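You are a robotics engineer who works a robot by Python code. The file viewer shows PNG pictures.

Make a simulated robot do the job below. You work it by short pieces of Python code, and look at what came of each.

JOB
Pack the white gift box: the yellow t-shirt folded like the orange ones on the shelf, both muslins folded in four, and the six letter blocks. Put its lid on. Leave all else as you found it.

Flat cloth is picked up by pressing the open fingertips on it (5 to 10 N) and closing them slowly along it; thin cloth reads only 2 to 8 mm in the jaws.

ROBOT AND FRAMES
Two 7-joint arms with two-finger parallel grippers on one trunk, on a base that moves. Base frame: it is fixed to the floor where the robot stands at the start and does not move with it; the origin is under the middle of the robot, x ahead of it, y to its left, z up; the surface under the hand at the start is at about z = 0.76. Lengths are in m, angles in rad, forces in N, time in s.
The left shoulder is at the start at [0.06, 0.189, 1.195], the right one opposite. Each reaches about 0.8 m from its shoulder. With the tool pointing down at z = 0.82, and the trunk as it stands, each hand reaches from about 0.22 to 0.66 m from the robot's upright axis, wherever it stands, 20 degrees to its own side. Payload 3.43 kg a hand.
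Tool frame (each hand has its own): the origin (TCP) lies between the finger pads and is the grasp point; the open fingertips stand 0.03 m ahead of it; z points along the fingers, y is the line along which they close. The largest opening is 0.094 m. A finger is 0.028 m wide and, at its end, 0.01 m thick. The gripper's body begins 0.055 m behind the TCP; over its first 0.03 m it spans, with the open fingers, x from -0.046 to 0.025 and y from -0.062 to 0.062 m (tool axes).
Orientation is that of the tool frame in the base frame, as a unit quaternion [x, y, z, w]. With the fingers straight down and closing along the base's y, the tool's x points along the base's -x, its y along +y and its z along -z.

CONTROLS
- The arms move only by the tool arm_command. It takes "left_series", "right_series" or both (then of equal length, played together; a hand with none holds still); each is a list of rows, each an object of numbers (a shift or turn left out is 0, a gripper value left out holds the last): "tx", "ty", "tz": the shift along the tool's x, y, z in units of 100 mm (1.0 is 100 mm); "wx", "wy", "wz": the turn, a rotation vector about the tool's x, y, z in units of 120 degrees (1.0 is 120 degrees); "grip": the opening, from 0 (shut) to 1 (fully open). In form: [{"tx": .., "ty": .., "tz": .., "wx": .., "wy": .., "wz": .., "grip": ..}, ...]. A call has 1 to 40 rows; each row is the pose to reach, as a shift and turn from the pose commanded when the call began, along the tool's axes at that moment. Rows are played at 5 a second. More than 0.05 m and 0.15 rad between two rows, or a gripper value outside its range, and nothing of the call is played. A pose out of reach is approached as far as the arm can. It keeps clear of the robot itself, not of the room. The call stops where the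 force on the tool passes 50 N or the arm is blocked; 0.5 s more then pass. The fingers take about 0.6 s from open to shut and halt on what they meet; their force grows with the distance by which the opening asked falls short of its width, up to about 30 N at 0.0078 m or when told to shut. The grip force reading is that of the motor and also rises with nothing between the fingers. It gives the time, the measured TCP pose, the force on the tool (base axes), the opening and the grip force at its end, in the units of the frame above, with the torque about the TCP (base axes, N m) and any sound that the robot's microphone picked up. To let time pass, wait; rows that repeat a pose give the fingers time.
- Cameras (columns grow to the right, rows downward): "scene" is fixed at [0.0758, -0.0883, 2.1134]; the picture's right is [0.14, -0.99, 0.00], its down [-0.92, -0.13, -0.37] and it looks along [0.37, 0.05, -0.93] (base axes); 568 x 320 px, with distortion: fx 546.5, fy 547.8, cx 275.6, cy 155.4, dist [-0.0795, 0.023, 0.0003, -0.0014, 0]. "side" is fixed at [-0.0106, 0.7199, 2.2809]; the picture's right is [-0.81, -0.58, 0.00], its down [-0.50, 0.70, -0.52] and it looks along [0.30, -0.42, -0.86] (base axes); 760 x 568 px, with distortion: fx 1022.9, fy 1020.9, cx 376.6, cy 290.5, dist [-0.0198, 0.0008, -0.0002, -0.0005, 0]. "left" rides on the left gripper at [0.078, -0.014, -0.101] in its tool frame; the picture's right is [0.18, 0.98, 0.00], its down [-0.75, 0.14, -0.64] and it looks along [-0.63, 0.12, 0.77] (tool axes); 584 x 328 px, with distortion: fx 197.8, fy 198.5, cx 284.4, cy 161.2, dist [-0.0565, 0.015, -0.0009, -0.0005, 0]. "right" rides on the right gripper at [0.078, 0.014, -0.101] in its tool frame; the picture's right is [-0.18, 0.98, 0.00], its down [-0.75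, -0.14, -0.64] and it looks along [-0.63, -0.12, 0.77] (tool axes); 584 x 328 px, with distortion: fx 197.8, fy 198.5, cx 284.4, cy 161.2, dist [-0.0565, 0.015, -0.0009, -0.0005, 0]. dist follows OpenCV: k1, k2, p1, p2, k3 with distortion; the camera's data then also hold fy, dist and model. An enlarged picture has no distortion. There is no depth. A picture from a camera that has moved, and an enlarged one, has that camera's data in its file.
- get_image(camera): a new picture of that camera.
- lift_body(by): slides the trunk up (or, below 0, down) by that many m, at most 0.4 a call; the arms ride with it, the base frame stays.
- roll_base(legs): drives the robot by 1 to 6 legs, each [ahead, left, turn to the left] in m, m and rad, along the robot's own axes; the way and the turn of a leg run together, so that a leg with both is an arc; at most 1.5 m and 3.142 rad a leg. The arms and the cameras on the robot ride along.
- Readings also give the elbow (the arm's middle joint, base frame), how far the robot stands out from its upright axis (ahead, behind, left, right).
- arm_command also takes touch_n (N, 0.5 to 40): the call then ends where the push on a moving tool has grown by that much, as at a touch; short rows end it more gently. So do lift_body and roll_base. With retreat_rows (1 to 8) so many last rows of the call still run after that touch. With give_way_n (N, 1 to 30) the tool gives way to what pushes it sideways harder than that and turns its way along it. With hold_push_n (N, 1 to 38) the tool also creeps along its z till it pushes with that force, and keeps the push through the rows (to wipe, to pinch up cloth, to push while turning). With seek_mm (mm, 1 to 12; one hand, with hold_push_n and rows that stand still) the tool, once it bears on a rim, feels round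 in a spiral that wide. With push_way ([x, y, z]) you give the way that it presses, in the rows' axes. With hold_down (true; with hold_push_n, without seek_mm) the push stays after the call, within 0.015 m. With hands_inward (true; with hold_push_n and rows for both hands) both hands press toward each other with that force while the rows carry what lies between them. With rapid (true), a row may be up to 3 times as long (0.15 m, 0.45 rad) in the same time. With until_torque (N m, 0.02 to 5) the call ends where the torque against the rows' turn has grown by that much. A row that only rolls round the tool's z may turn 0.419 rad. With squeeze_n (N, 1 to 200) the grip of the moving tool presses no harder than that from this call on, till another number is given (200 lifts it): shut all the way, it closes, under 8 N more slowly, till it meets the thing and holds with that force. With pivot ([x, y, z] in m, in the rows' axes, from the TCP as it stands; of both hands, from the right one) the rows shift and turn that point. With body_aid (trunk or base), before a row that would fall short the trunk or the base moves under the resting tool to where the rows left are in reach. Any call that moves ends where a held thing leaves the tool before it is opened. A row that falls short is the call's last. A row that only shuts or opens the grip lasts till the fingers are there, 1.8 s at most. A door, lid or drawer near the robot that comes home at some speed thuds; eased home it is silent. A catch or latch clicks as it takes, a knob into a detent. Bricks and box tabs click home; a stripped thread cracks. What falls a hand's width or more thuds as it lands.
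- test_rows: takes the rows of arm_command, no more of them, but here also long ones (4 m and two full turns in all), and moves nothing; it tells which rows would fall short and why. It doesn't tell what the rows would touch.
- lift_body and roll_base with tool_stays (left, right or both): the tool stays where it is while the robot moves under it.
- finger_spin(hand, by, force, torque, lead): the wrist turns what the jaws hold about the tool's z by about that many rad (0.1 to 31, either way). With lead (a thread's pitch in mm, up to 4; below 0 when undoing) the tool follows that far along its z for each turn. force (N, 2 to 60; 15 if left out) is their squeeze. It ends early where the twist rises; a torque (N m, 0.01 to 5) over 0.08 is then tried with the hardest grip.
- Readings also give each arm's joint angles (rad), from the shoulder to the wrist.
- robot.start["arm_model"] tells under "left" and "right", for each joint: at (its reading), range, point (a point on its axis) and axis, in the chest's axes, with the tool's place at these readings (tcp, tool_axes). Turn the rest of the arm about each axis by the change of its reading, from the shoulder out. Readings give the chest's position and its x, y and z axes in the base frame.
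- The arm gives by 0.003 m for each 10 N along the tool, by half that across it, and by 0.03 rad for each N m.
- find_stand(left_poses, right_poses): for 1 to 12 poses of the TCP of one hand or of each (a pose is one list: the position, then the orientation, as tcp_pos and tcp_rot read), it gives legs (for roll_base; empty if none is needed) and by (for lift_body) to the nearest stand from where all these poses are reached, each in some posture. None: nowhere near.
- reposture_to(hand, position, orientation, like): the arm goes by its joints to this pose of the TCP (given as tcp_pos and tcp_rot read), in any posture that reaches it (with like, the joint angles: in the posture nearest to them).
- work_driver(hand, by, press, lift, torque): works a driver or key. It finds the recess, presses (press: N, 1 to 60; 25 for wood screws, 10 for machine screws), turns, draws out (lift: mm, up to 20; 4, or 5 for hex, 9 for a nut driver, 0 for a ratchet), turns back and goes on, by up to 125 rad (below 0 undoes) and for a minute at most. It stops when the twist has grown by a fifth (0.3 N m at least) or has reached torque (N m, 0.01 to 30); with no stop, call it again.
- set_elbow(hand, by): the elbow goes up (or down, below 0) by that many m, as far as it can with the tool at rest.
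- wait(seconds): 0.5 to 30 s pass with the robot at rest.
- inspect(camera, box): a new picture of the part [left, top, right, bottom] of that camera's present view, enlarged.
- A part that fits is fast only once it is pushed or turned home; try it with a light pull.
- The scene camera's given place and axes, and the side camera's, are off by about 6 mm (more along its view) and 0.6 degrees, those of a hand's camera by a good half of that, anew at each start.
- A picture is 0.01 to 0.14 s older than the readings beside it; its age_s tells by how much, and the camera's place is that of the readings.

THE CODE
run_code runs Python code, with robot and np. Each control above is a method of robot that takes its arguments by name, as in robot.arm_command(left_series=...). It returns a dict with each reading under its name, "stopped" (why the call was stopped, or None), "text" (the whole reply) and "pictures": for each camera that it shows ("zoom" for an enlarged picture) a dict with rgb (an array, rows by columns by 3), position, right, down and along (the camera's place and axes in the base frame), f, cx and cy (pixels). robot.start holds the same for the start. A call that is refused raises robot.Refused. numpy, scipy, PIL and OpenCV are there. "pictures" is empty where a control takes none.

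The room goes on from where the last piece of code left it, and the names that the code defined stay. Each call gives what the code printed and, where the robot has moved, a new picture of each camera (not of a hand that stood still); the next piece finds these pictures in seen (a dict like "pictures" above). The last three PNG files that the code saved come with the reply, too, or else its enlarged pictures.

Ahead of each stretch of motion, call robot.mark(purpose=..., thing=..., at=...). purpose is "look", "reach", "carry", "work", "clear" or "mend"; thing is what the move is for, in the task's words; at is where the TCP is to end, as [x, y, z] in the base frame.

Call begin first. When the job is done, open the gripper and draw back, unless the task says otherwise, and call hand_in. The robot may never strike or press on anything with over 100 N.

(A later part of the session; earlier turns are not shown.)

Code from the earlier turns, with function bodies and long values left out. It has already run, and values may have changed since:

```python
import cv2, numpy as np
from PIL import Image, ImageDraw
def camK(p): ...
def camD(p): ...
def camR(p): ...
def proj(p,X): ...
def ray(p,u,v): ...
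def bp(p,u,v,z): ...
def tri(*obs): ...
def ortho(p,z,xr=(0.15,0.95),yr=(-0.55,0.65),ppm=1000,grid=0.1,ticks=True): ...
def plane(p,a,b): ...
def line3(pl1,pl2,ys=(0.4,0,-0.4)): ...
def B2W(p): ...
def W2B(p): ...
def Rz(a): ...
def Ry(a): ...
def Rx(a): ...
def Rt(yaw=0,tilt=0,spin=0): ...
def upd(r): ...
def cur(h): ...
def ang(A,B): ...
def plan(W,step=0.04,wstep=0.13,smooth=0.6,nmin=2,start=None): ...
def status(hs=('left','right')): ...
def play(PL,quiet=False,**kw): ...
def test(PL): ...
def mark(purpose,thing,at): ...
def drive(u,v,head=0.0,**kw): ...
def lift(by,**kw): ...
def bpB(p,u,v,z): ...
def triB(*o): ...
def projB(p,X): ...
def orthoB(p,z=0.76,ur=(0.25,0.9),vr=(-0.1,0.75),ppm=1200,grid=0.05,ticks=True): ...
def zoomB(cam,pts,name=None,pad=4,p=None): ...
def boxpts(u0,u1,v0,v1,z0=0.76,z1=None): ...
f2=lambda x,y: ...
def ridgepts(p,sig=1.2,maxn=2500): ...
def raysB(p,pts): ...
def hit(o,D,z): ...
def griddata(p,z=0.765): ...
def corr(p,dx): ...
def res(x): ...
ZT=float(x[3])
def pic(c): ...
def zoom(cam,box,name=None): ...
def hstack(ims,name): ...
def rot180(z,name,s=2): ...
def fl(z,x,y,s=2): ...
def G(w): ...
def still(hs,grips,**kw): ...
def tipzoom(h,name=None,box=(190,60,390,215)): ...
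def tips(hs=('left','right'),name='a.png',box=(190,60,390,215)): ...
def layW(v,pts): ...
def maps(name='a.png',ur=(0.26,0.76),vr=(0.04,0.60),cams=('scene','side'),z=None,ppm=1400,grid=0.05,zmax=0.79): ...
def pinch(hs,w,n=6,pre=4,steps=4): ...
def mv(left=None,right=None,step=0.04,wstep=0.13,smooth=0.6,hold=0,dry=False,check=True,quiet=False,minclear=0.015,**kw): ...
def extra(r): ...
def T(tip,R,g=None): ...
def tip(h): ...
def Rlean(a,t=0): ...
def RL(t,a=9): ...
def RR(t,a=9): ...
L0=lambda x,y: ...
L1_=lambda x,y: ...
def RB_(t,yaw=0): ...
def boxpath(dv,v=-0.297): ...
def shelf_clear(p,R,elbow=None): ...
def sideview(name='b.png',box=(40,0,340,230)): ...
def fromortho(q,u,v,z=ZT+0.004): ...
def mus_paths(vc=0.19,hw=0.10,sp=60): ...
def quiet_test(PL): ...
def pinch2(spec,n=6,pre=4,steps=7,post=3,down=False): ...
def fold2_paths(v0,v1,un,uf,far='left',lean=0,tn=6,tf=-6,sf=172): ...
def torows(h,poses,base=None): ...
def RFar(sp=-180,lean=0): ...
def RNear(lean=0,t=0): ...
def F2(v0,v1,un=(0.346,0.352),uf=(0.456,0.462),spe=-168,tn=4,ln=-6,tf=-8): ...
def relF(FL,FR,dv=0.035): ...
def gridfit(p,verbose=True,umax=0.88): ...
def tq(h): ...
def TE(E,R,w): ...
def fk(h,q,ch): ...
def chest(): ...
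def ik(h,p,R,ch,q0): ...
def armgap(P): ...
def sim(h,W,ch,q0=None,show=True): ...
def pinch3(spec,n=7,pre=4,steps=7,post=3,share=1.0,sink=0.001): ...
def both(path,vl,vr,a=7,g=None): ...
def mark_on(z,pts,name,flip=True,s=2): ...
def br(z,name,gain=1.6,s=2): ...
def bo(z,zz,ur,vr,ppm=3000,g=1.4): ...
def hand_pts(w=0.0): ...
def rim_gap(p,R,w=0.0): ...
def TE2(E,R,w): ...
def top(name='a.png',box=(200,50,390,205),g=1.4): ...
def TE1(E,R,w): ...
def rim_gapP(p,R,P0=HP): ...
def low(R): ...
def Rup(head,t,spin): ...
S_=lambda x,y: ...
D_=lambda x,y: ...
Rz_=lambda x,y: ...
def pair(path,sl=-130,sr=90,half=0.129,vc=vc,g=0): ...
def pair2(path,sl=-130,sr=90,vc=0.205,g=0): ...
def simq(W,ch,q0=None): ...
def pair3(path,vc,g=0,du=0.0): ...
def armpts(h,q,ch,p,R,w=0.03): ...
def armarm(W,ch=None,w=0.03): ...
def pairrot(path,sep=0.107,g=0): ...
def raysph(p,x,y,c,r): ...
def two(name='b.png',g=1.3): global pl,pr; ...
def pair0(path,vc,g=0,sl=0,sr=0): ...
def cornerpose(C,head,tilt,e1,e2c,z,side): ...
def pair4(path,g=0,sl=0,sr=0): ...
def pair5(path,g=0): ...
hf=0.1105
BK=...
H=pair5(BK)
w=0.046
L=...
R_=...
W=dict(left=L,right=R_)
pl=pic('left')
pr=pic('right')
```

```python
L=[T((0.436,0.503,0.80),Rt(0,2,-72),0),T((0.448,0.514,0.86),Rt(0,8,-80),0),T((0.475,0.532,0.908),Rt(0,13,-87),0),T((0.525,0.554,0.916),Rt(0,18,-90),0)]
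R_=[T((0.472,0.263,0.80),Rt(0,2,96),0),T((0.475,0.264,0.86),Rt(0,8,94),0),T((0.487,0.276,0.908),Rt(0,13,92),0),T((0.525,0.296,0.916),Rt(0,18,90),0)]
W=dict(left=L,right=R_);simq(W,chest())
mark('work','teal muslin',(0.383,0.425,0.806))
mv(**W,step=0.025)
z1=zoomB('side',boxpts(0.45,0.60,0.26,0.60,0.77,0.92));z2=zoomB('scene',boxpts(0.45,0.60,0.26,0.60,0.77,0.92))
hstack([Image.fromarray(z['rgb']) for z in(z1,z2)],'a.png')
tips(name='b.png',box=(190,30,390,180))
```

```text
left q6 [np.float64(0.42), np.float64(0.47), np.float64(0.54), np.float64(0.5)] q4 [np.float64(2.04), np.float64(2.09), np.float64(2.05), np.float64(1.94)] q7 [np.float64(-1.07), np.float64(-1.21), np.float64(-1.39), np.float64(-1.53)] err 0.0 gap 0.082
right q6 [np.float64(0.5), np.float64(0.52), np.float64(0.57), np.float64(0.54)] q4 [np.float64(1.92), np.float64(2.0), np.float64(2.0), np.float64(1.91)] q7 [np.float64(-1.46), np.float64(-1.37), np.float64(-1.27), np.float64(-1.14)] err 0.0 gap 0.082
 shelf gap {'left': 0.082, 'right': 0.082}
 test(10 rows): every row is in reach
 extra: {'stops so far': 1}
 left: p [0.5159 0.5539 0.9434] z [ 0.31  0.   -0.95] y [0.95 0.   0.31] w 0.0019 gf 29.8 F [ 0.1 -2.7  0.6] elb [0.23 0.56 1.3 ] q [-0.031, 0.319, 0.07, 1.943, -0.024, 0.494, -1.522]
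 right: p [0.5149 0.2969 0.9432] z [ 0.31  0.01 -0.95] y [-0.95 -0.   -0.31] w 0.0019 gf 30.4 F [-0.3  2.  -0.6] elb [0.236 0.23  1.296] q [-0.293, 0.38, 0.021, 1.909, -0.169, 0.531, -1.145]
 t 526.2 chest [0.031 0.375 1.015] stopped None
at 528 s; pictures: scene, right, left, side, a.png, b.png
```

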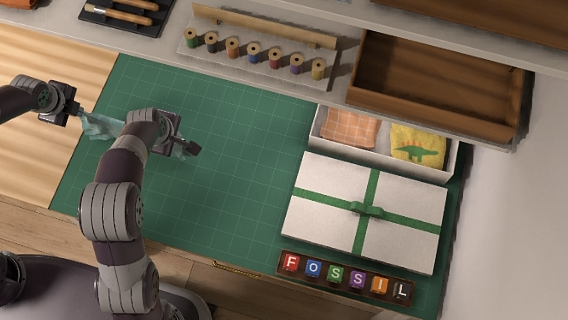

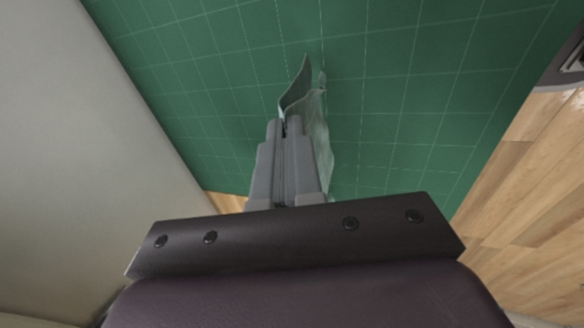

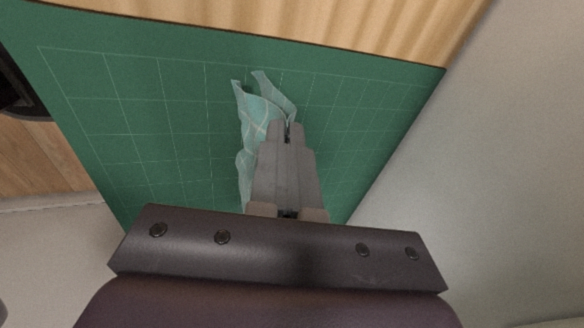

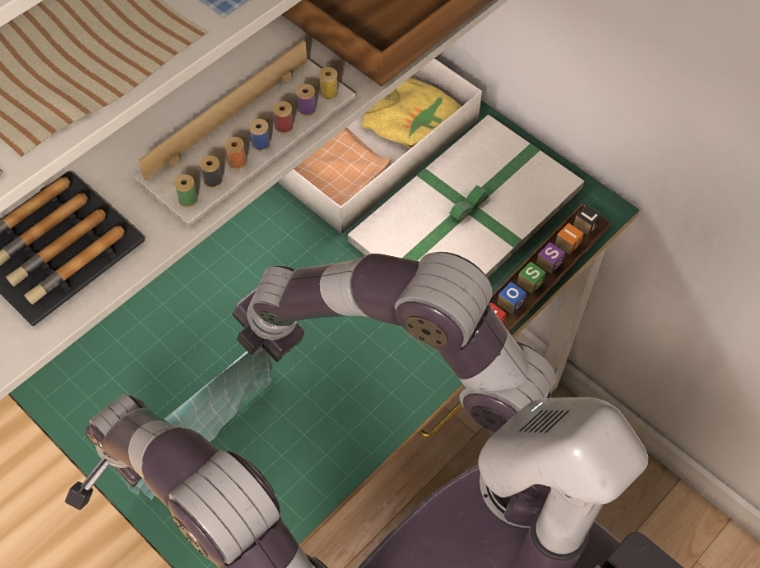

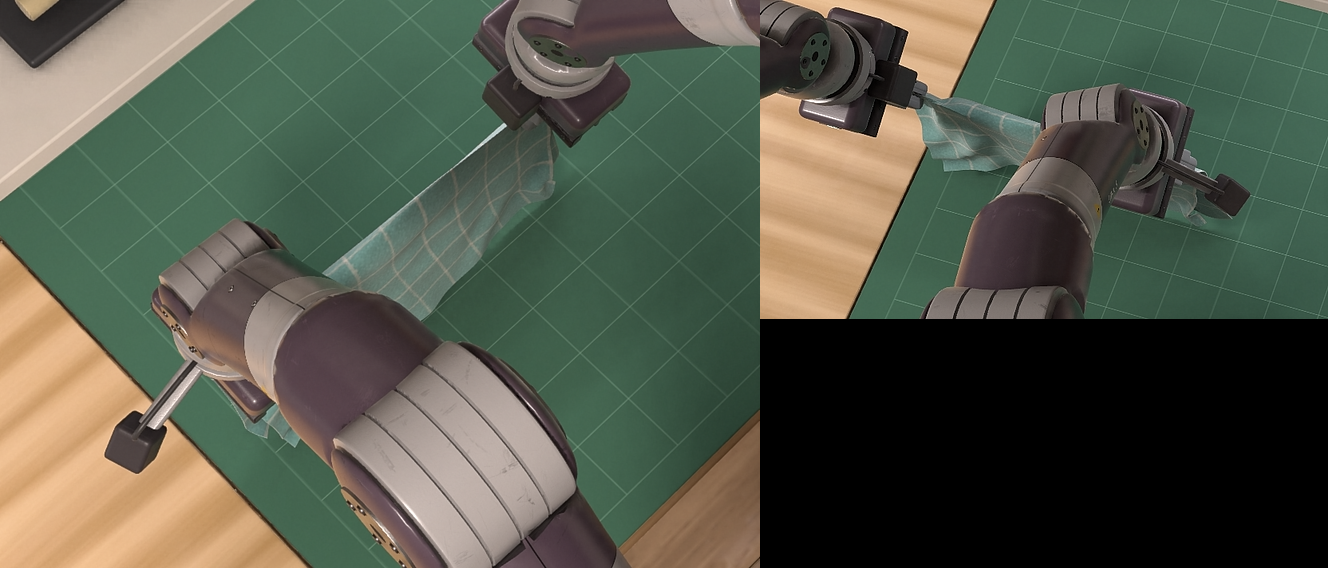

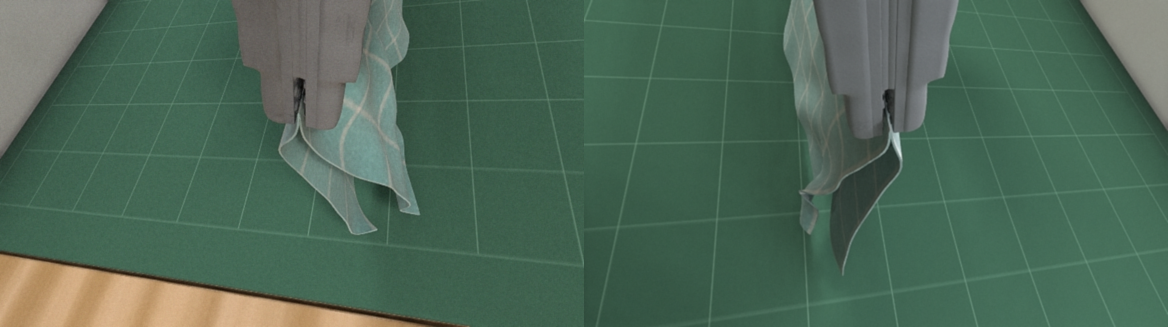

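```python
DN=[(0.53,0.893,18,0.127),(0.502,0.882,16,0.127),(0.462,0.86,13,0.127),(0.425,0.825,10,0.127),(0.397,0.795,7,0.127),(0.383,0.776,5,0.127)]
W2=pair3(DN,0.425);simq(W2,chest())
mv(**W2,step=0.02,smooth=0.4)
o=maps('a.png',ur=(0.30,0.58),vr=(0.22,0.62),ppm=1700,zmax=0.80)
two(g=1.1)
```

```text
left q6 [np.float64(0.44), np.float64(0.41), np.float64(0.35), np.float64(0.25), np.float64(0.17), np.float64(0.13)] q4 [np.float64(1.93), np.float64(2.01), np.float64(2.12), np.float64(2.2), np.float64(2.24), np.float64(2.25)] q7 [np.float64(-1.52), np.float64(-1.52), np.float64(-1.52), np.float64(-1.51), np.float64(-1.51), np.float64(-1.51)] err 0.0 gap 0.088
right q6 [np.float64(0.48), np.float64(0.46), np.float64(0.4), np.float64(0.3), np.float64(0.22), np.float64(0.19)] q4 [np.float64(1.89), np.float64(1.97), np.float64(2.07), np.float64(2.15), np.float64(2.19), np.float64(2.2)] q7 [np.float64(-1.11), np.float64(-1.1), np.float64(-1.06), np.float64(-1.01), np.float64(-0.99), np.float64(-1.01)] err 0.0 gap 0.088
 shelf gap {'left': 0.085, 'right': 0.085}
 test(12 rows): every row is in reach
 extra: {'stops so far': 1}
 left: p [0.3797 0.5518 0.8057] z [ 0.09  0.   -1.  ] y [ 1.   -0.    0.09] w 0.0019 gf 29.8 F [ 0.4 -1.4  0.9] elb [0.268 0.556 1.267] q [-0.045, 0.342, 0.337, 2.244, -0.037, 0.133, -1.494]
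 right: p [0.3799 0.2972 0.8052] z [ 0.09 -0.   -1.  ] y [-1.   -0.   -0.09] w 0.0019 gf 30.3 F [-0.1  0.7 -0.3] elb [0.266 0.258 1.263] q [-0.389, 0.407, 0.279, 2.194, -0.197, 0.185, -0.988]
 t 531.3 chest [0.03  0.375 1.015] stopped None
at 531 s; pictures: scene, right, left, side, a.png, b.png
```

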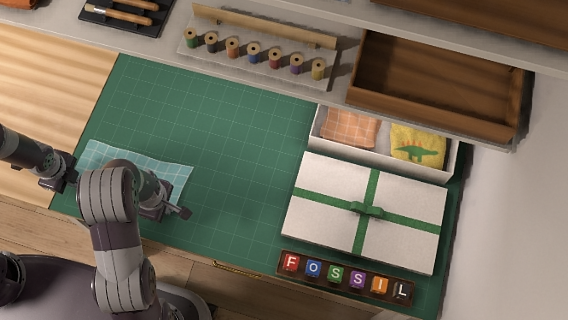

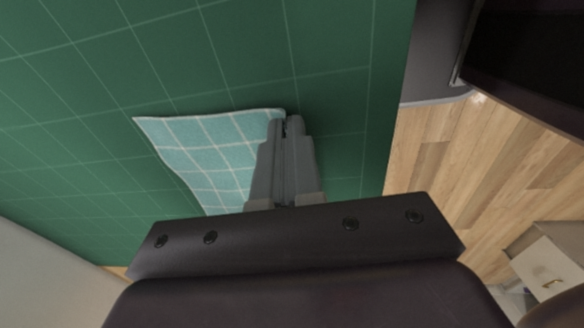

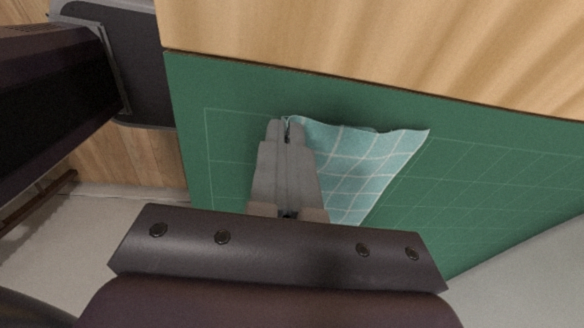

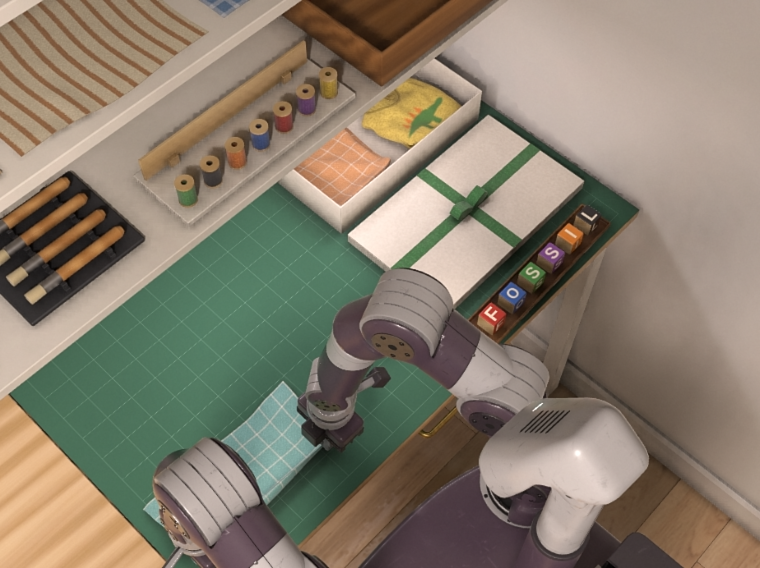

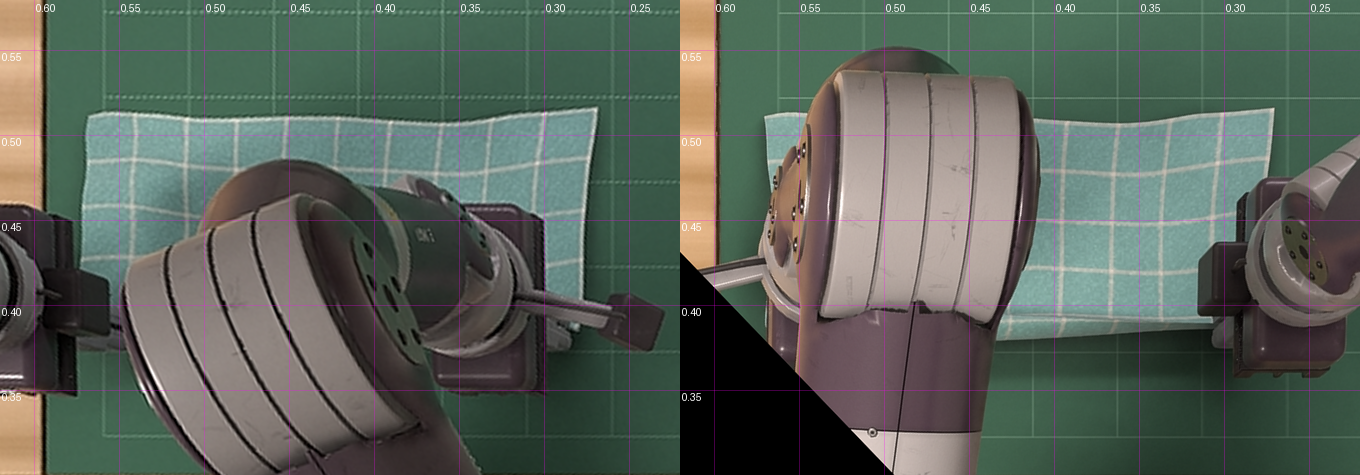

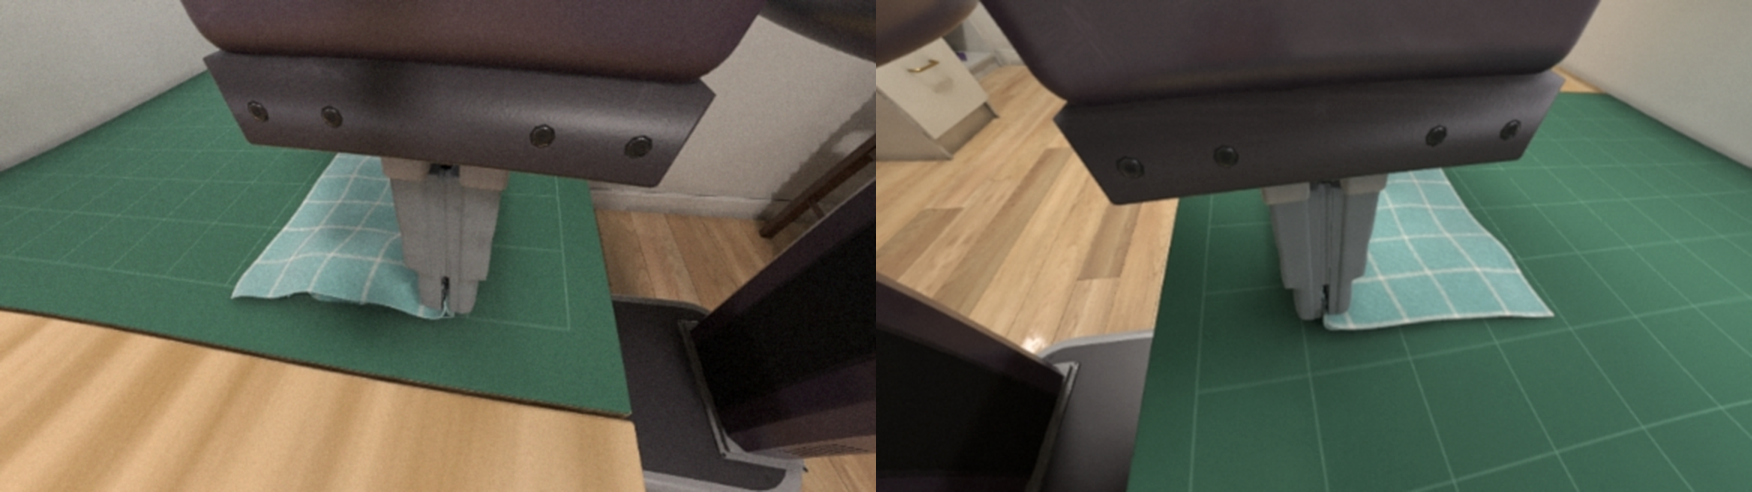

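```python
zl=zoom('left',(290,95,440,175));br(zl,'a.png',1.3)
zr=zoom('right',(125,85,295,175));br(zr,'b.png',1.3)
print(bpB(pl,584-1-315/1.5,328-1-297/1.5,ZT+0.003).round(3),bpB(pl,584-1-233/1.5,328-1-297/1.5,ZT+0.003).round(3))
```

```text
[0.46  0.562 0.768] [0.511 0.569 0.768]
at 531 s; pictures: a.png, b.png
```

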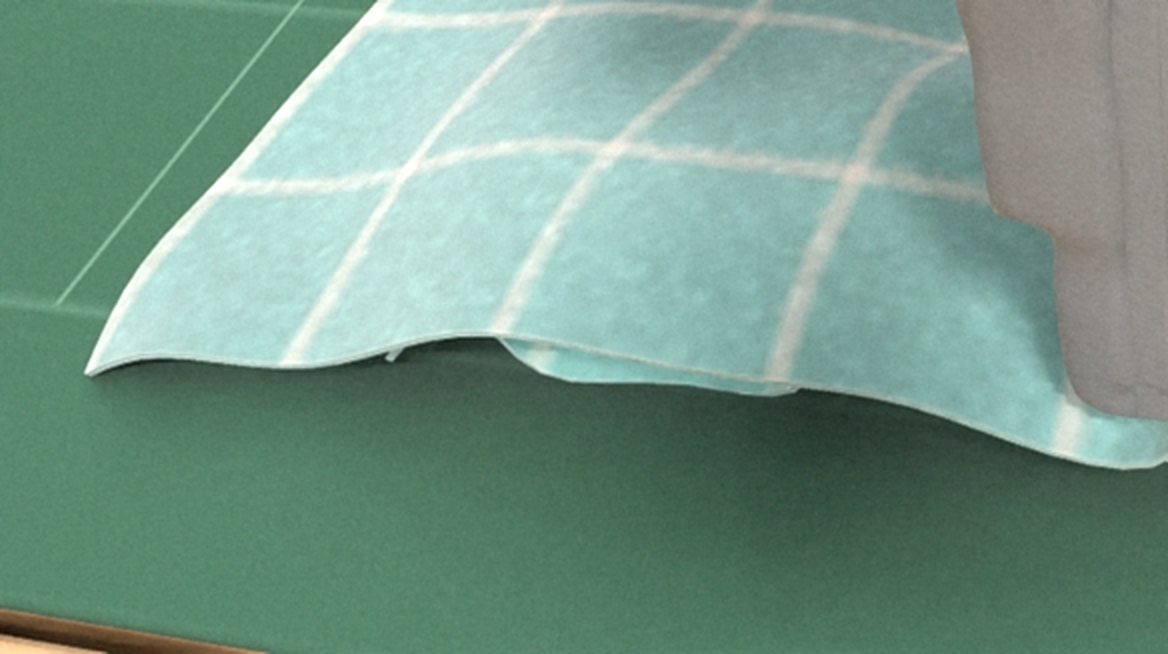

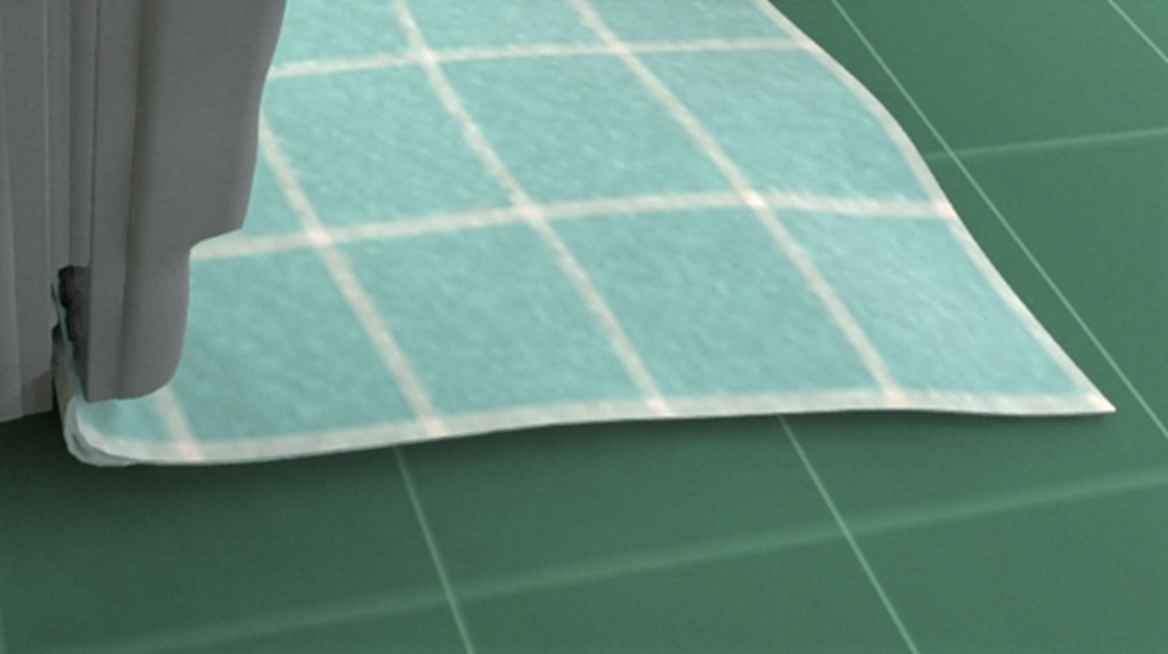

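```python
W2=pair3([(0.37,0.778,2,0.127),(0.358,0.776,0,0.127)],0.425);simq(W2,chest())
mv(**W2,step=0.012,smooth=0.4)
o=maps('a.png',ur=(0.30,0.56),vr=(0.22,0.62),ppm=1700,zmax=0.80)
zl=zoom('left',(290,95,440,175));zr=zoom('right',(125,85,295,175))
hstack([Image.fromarray(np.clip(z['rgb'][::-1,::-1]*1.2,0,255).astype(np.uint8)).resize((876,492),Image.LANCZOS) for z in(zl,zr)],'b.png')
```

```text
left q6 [np.float64(0.19), np.float64(0.21)] q4 [np.float64(2.24), np.float64(2.26)] q7 [np.float64(-1.52), np.float64(-1.53)] err 0.0 gap 0.232
right q6 [np.float64(0.24), np.float64(0.26)] q4 [np.float64(2.2), np.float64(2.21)] q7 [np.float64(-1.13), np.float64(-1.18)] err 0.0 gap 0.233
 shelf gap {'left': 0.233, 'right': 0.233}
 test(3 rows): every row is in reach
 extra: {'stops so far': 1}
 left: p [0.3586 0.5525 0.806 ] z [ 0. -0. -1.] y [1. 0. 0.] w 0.0019 gf 30.2 F [ 0.6 -0.8  1.1] elb [0.267 0.556 1.269] q [-0.04, 0.339, 0.328, 2.264, 0.017, 0.209, -1.548]
 right: p [0.3586 0.2979 0.8062] z [-0.  0. -1.] y [-1.  0.  0.] w 0.0019 gf 29.8 F [-0.   0.2 -0.3] elb [0.264 0.258 1.265] q [-0.393, 0.412, 0.253, 2.222, 0.01, 0.255, -1.18]
 t 532.3 chest [0.031 0.375 1.015] stopped None
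at 532 s; pictures: scene, right, left, side, a.png, b.png
```

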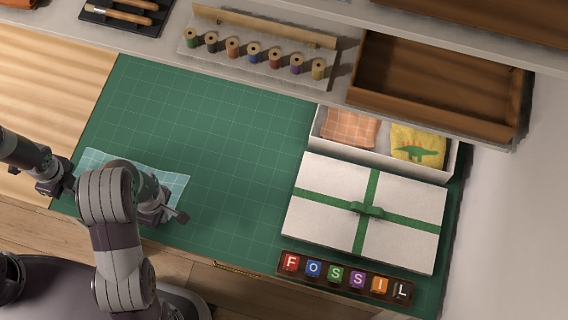

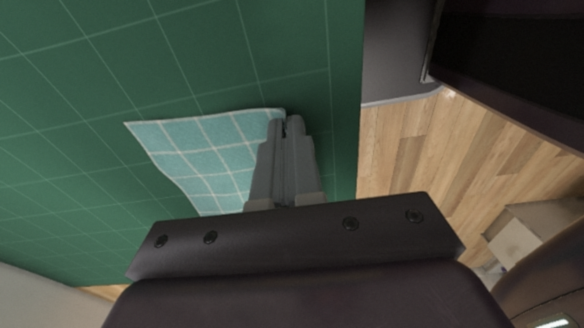

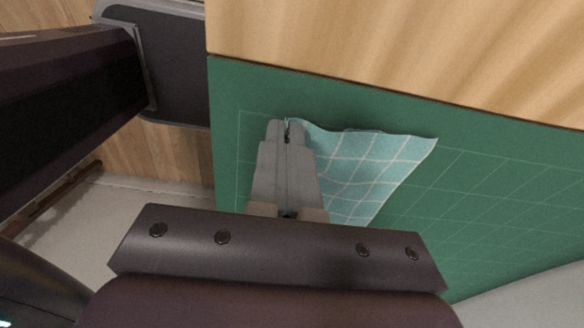

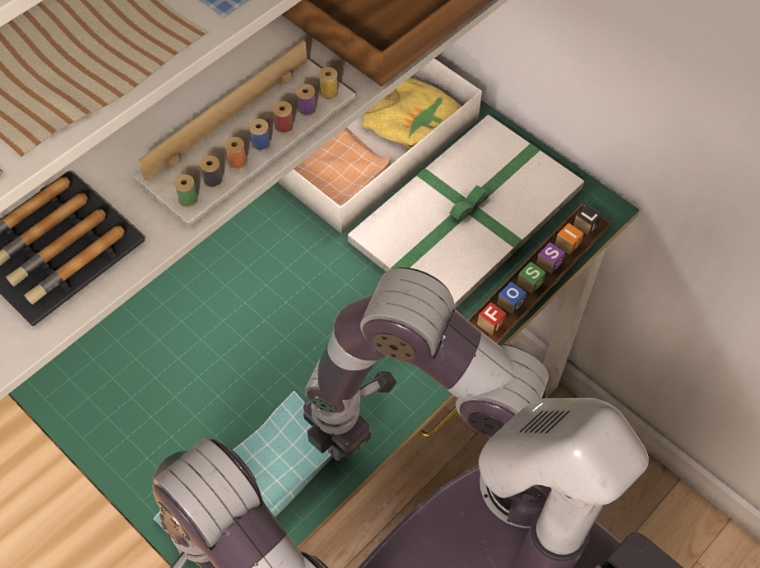

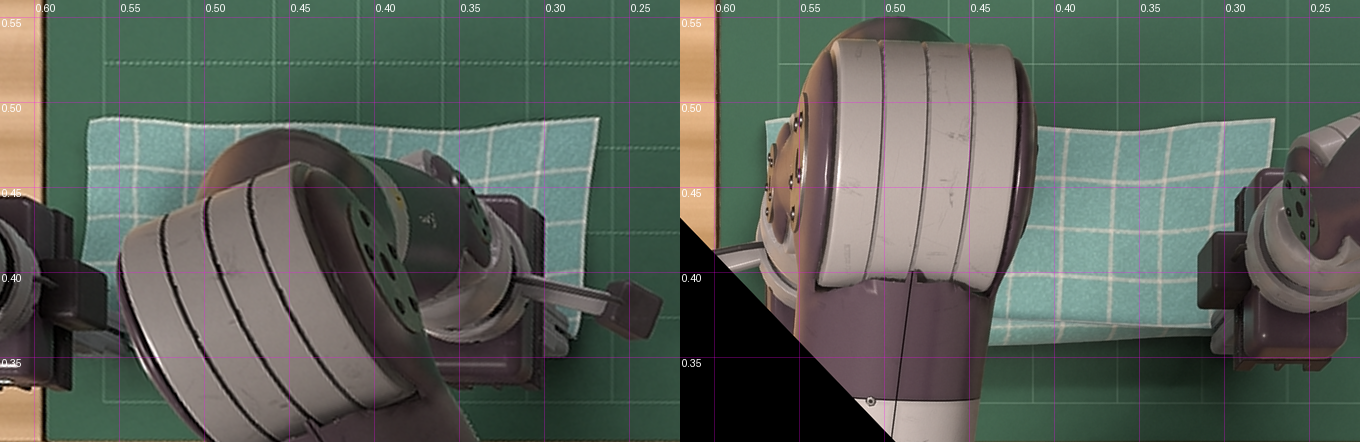

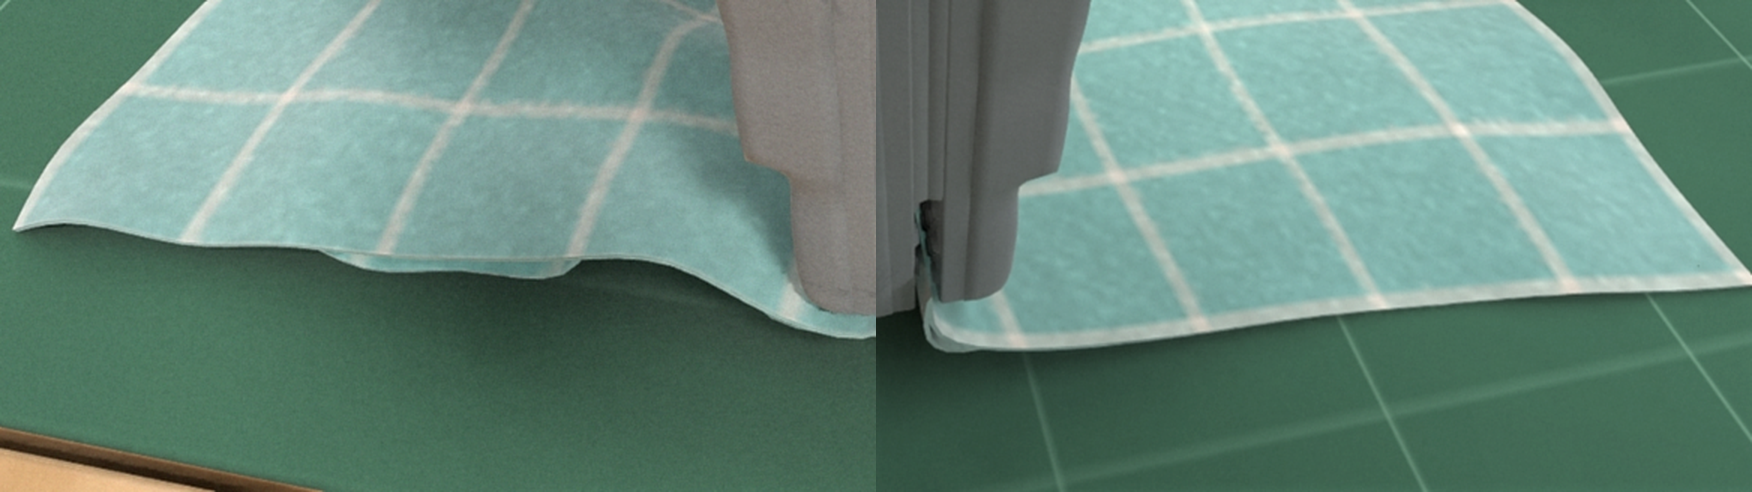

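```python
P=[(0.365,0.81,0,0.127),(0.375,0.87,2,0.127),(0.365,0.91,4,0.127),(0.345,0.912,4,0.127),(0.345,0.893,3,0.127),(0.375,0.884,2,0.127),(0.42,0.86,0,0.127),(0.46,0.825,-3,0.127),(0.492,0.795,-6,0.127),(0.508,0.776,-8,0.127)]
W=pair3(P,0.425);simq(W,chest())
mark('work','teal muslin',(0.512,0.425,0.806))
mv(**W,step=0.022,smooth=0.4)
o=maps('a.png',ur=(0.32,0.58),vr=(0.22,0.62),ppm=1700,zmax=0.80)
two(g=1.1)
```

```text
left q6 [np.float64(0.34), np.float64(0.54), np.float64(0.64), np.float64(0.63), np.float64(0.57), np.float64(0.59), np.float64(0.62), np.float64(0.67), np.float64(0.75), np.float64(0.8)] q4 [np.float64(2.26), np.float64(2.26), np.float64(2.3), np.float64(2.37), np.float64(2.37), np.float64(2.26), np.float64(2.08), np.float64(1.89), np.float64(1.7), np.float64(1.59)] q7 [np.float64(-1.53), np.float64(-1.53), np.float64(-1.52), np.float64(-1.52), np.float64(-1.52), np.float64(-1.53), np.float64(-1.54), np.float64(-1.54), np.float64(-1.55), np.float64(-1.55)] err 0.0 gap 0.079
right q6 [np.float64(0.38), np.float64(0.56), np.float64(0.66), np.float64(0.65), np.float64(0.6), np.float64(0.61), np.float64(0.64), np.float64(0.69), np.float64(0.78), np.float64(0.84)] q4 [np.float64(2.22), np.float64(2.22), np.float64(2.25), np.float64(2.31), np.float64(2.31), np.float64(2.21), np.float64(2.04), np.float64(1.85), np.float64(1.67), np.float64(1.56)] q7 [np.float64(-1.19), np.float64(-1.17), np.float64(-1.13), np.float64(-1.1), np.float64(-1.11), np.float64(-1.17), np.float64(-1.24), np.float64(-1.3), np.float64(-1.34), np.float64(-1.36)] err 0.0 gap 0.079
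 shelf gap {'left': 0.08, 'right': 0.08}
 test(19 rows): every row is in reach
 extra: {'stops so far': 1}
 left: p [0.5118 0.5515 0.8059] z [-0.14  0.   -0.99] y [ 0.99 -0.   -0.14] w 0.0022 gf 30.0 F [-0.  -0.7  0.9] elb [0.344 0.556 1.203] q [-0.03, 0.77, 0.12, 1.59, 0.003, 0.796, -1.55]
 right: p [0.5121 0.298  0.8061] z [-0.14  0.   -0.99] y [-0.99 -0.    0.14] w 0.0019 gf 30.4 F [-0.1 -0.1 -0.3] elb [0.344 0.249 1.196] q [-0.243, 0.824, 0.068, 1.555, 0.045, 0.824, -1.361]
 t 536.6 chest [0.032 0.375 1.016] stopped None
at 537 s; pictures: scene, right, left, side, a.png, b.png
```

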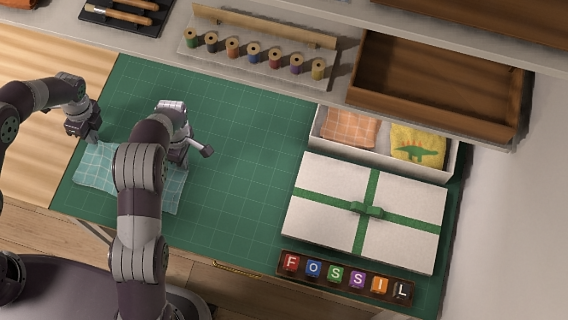

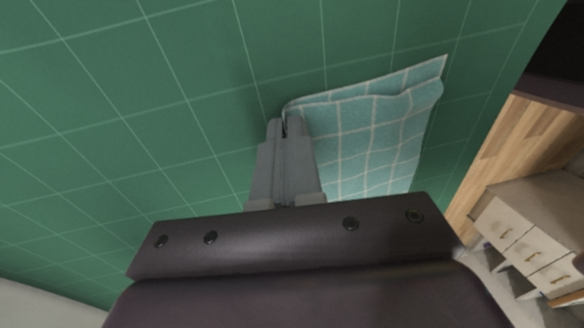

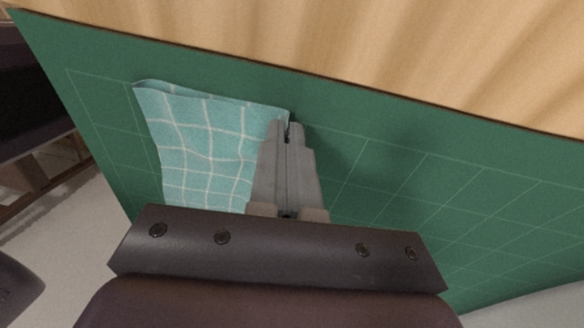

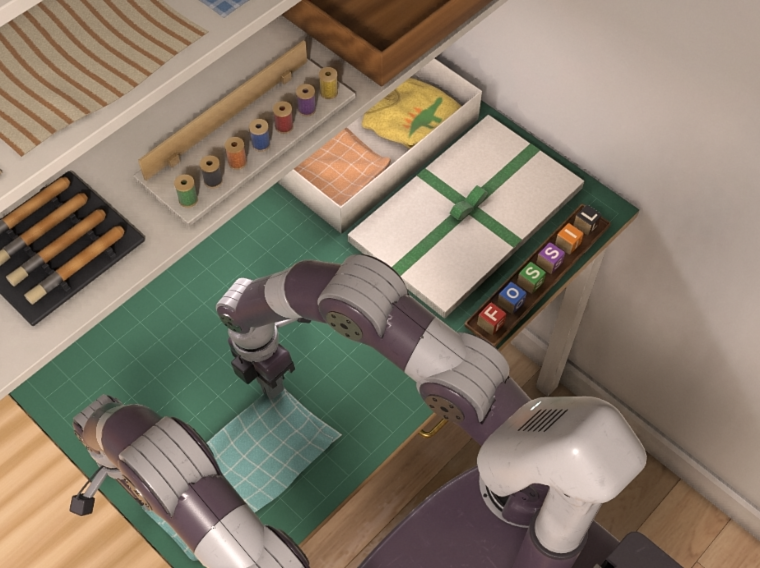

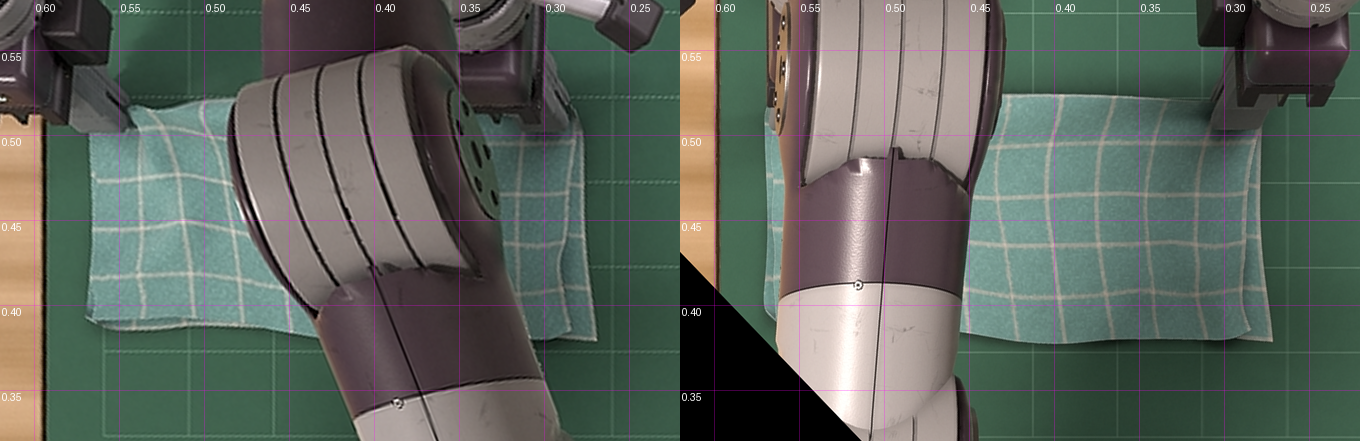

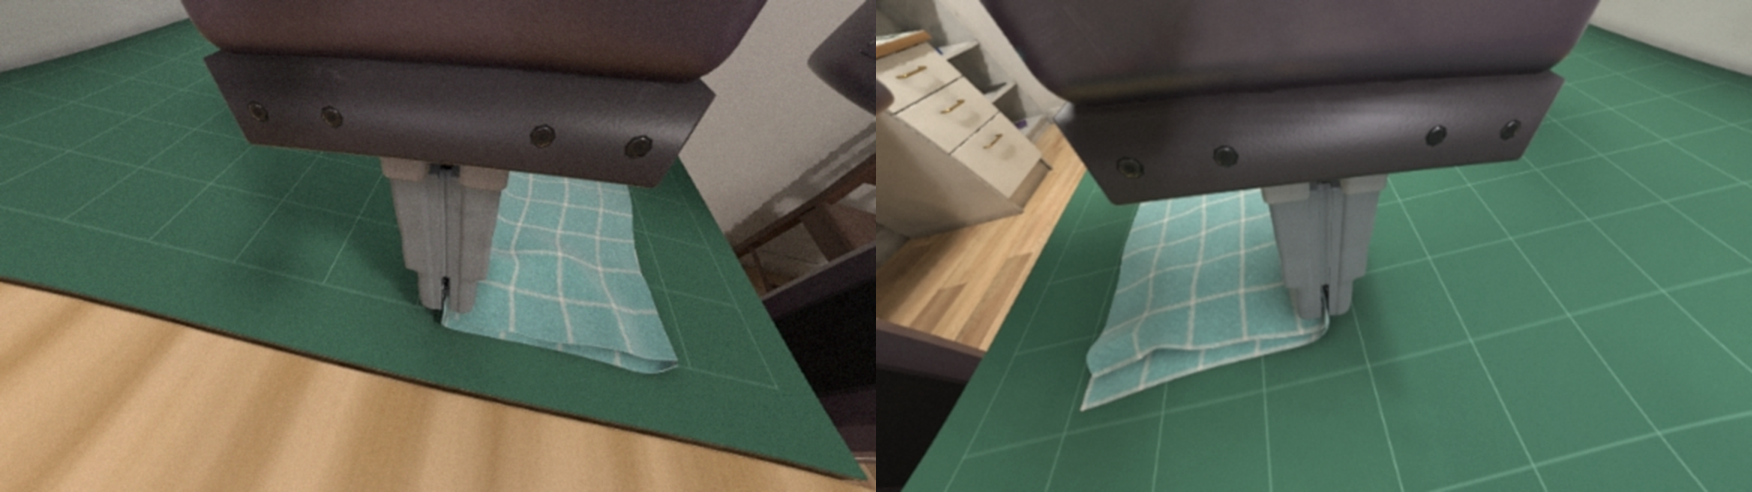

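```python
w=0.046;vm=0.423
L=[T((0.514,0.5515,0.774),Rt(0,-8,-90),G(0.014)),T((0.536,0.5515,0.774),Rt(0,-6,-90),G(0.016)),T((0.535,0.548,0.80),Rt(0,-3,-98),G(0.025)),T((0.525,0.515,0.812),Rt(0,-4,-130),G(0.04)),T((0.515,0.455,0.805),Rt(0,-6,-163),G(w)),T((0.511,vm,0.787),Rt(0,-8,-176),G(w))]
R_=[T((0.514,0.298,0.774),Rt(0,-8,90),G(0.014)),T((0.536,0.298,0.774),Rt(0,-6,90),G(0.016)),T((0.53,0.298,0.80),Rt(0,-3,82),G(0.025)),T((0.46,0.31,0.815),Rt(0,1,50),G(0.04)),T((0.408,0.375,0.805),Rt(0,3,15),G(w)),T((0.402,vm,0.785),Rt(0,4,0),G(w))]
W=dict(left=L,right=R_);simq(W,chest());print(armarm(W,w=0.046))
mark('reach','teal muslin',(0.455,vm,0.795))
mv(**W,step=0.025,wstep=0.14,smooth=0.4)
pl=pic('left');pr=pic('right')
hstack([bo(pl,ZT+0.004,(0.44,0.56),(0.26,0.59),2400,1.1),bo(pr,ZT+0.002,(0.35,0.47),(0.26,0.59),2400,1.1)],'a.png')
tips(name='b.png',box=(200,50,380,170))
```

```text
left q6 [np.float64(0.82), np.float64(0.83), np.float64(0.79), np.float64(0.83), np.float64(0.86), np.float64(0.89)] q4 [np.float64(1.55), np.float64(1.49), np.float64(1.56), np.float64(1.58), np.float64(1.54), np.float64(1.47)] q7 [np.float64(-1.55), np.float64(-1.55), np.float64(-1.68), np.float64(-2.17), np.float64(-2.63), np.float64(-2.81)] err 0.0 gap 0.055
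right q6 [np.float64(0.85), np.float64(0.86), np.float64(0.81), np.float64(0.57), np.float64(0.46), np.float64(0.44)] q4 [np.float64(1.51), np.float64(1.45), np.float64(1.54), np.float64(1.88), np.float64(1.97), np.float64(1.88)] q7 [np.float64(-1.36), np.float64(-1.36), np.float64(-1.2), np.float64(-0.54), np.float64(0.35), np.float64(0.77)] err 0.0 gap 0.061
[(0.161, 'hand', 'hand'), (0.161, 'hand', 'hand'), (0.156, 'hand', 'hand'), (0.117, 'hand', 'hand'), (0.046, 'hand', 'hand'), (0.018, 'arm', 'arm')]
 shelf gap {'left': 0.055, 'right': 0.065}
 test(14 rows): every row is in reach
 extra: {'stops so far': 1}
 left: p [0.5157 0.4227 0.8165] z [-0.14 -0.   -0.99] y [ 0.07 -1.   -0.01] w 0.0442 gf 0.1 F [0.1 0.4 0.8] elb [0.341 0.485 1.192] q [-0.304, 0.822, 0.099, 1.456, 0.054, 0.899, -2.808]
 right: p [0.3997 0.4234 0.8148] z [ 0.07 -0.   -1.  ] y [ 0.  1. -0.] w 0.0461 gf 0.1 F [ 0.1 -0.9 -0.4] elb [0.26  0.323 1.241] q [-0.677, 0.548, 0.222, 1.873, -0.106, 0.447, 0.78]
 t 539.8 chest [0.031 0.374 1.016] stopped None
at 540 s; pictures: scene, right, left, side, a.png, b.png
```

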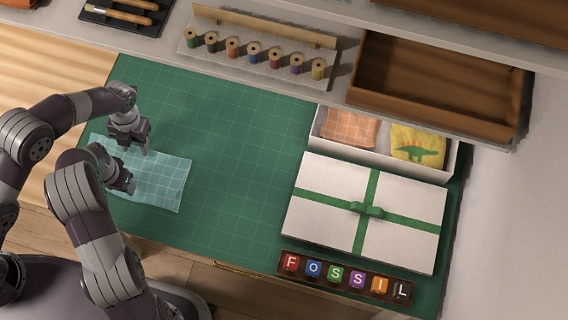

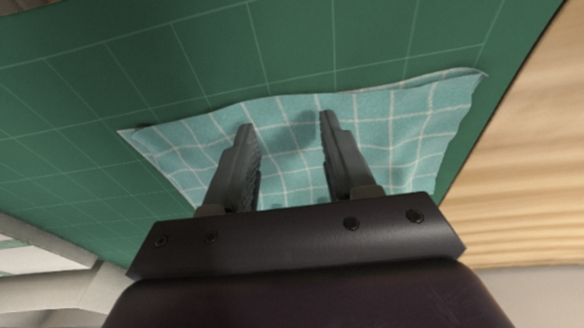

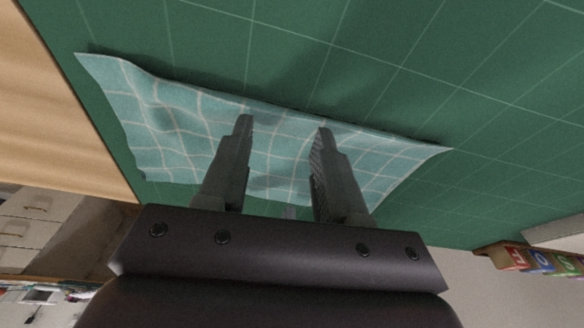

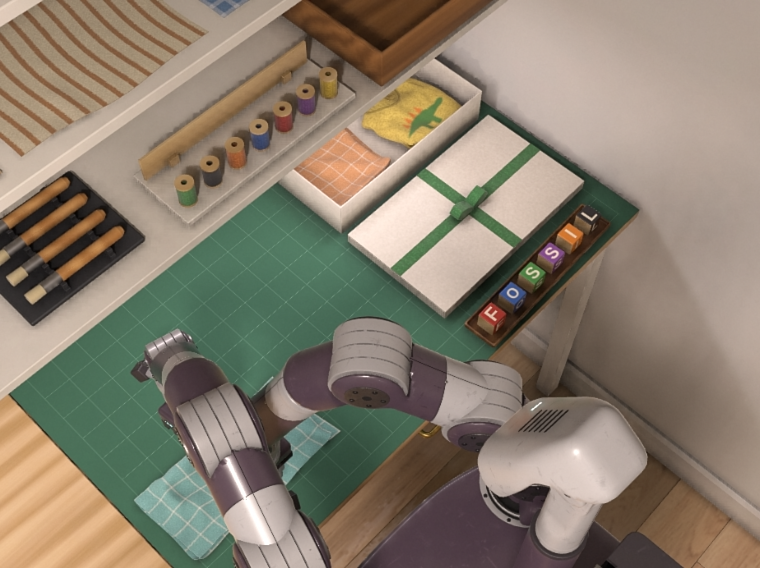

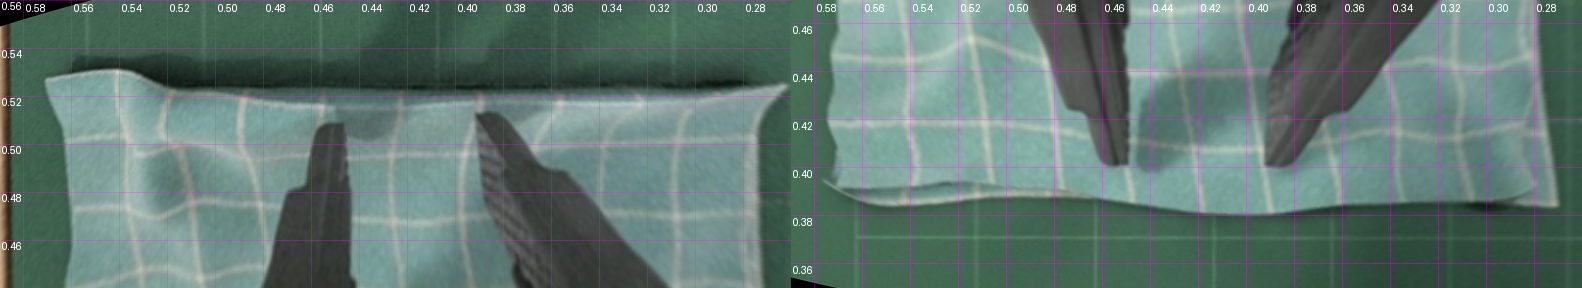

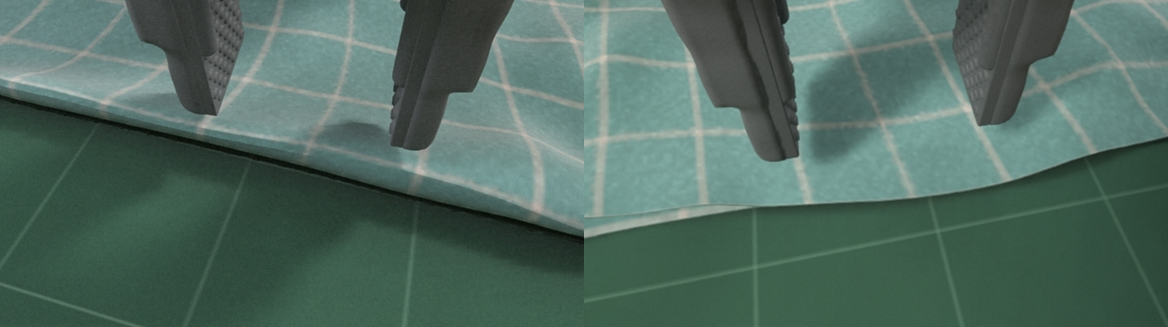

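```python
W=dict(left=[T((0.516,0.426,0.778),Rt(0,-8,-179),G(w)),T((0.5155,0.426,0.769),Rt(0,-8,-180),G(w))],right=[T((0.408,0.421,0.777),Rt(0,3,0),G(w)),T((0.409,0.421,0.768),Rt(0,3,0),G(w))])
print(armarm(W,w=0.046))
mv(**W,step=0.02,quiet=True)
pinch2({'left':(w,None),'right':(w,None)},n=7,pre=3,post=3)
tips()
```

```text
[(0.018, 'arm', 'arm'), (0.017, 'arm', 'arm')]
 shelf gap {'left': 0.074, 'right': 0.203}
 test(2 rows): every row is in reach
 extra: {'stops so far': 1}
 extra: {'left_mean force': [-0.07, -0.66, 5.87], 'right_mean force': [-0.56, -0.95, 5.28], 'stops so far': 1}
 left: p [0.5193 0.426  0.7943] z [-0.14 -0.   -0.99] y [ 0.01 -1.   -0.  ] w 0.0019 gf 24.1 F [-0.3 -0.8  7.8] elb [0.35  0.485 1.177] q [-0.293, 0.869, 0.117, 1.429, 0.052, 0.859, -2.883]
 right: p [0.4083 0.4209 0.7928] z [ 0.05  0.01 -1.  ] y [-0.01  1.    0.01] w 0.0019 gf 30.0 F [-0.4 -1.1  6. ] elb [0.276 0.328 1.224] q [-0.648, 0.618, 0.232, 1.824, -0.059, 0.428, 0.698]
 t 543.8 chest [0.03  0.374 1.015] stopped None
 tips {'left': array([0.5151, 0.426 , 0.7646]), 'right': array([0.4097, 0.4211, 0.7628])}
at 544 s; pictures: scene, right, left, side, a.png
```

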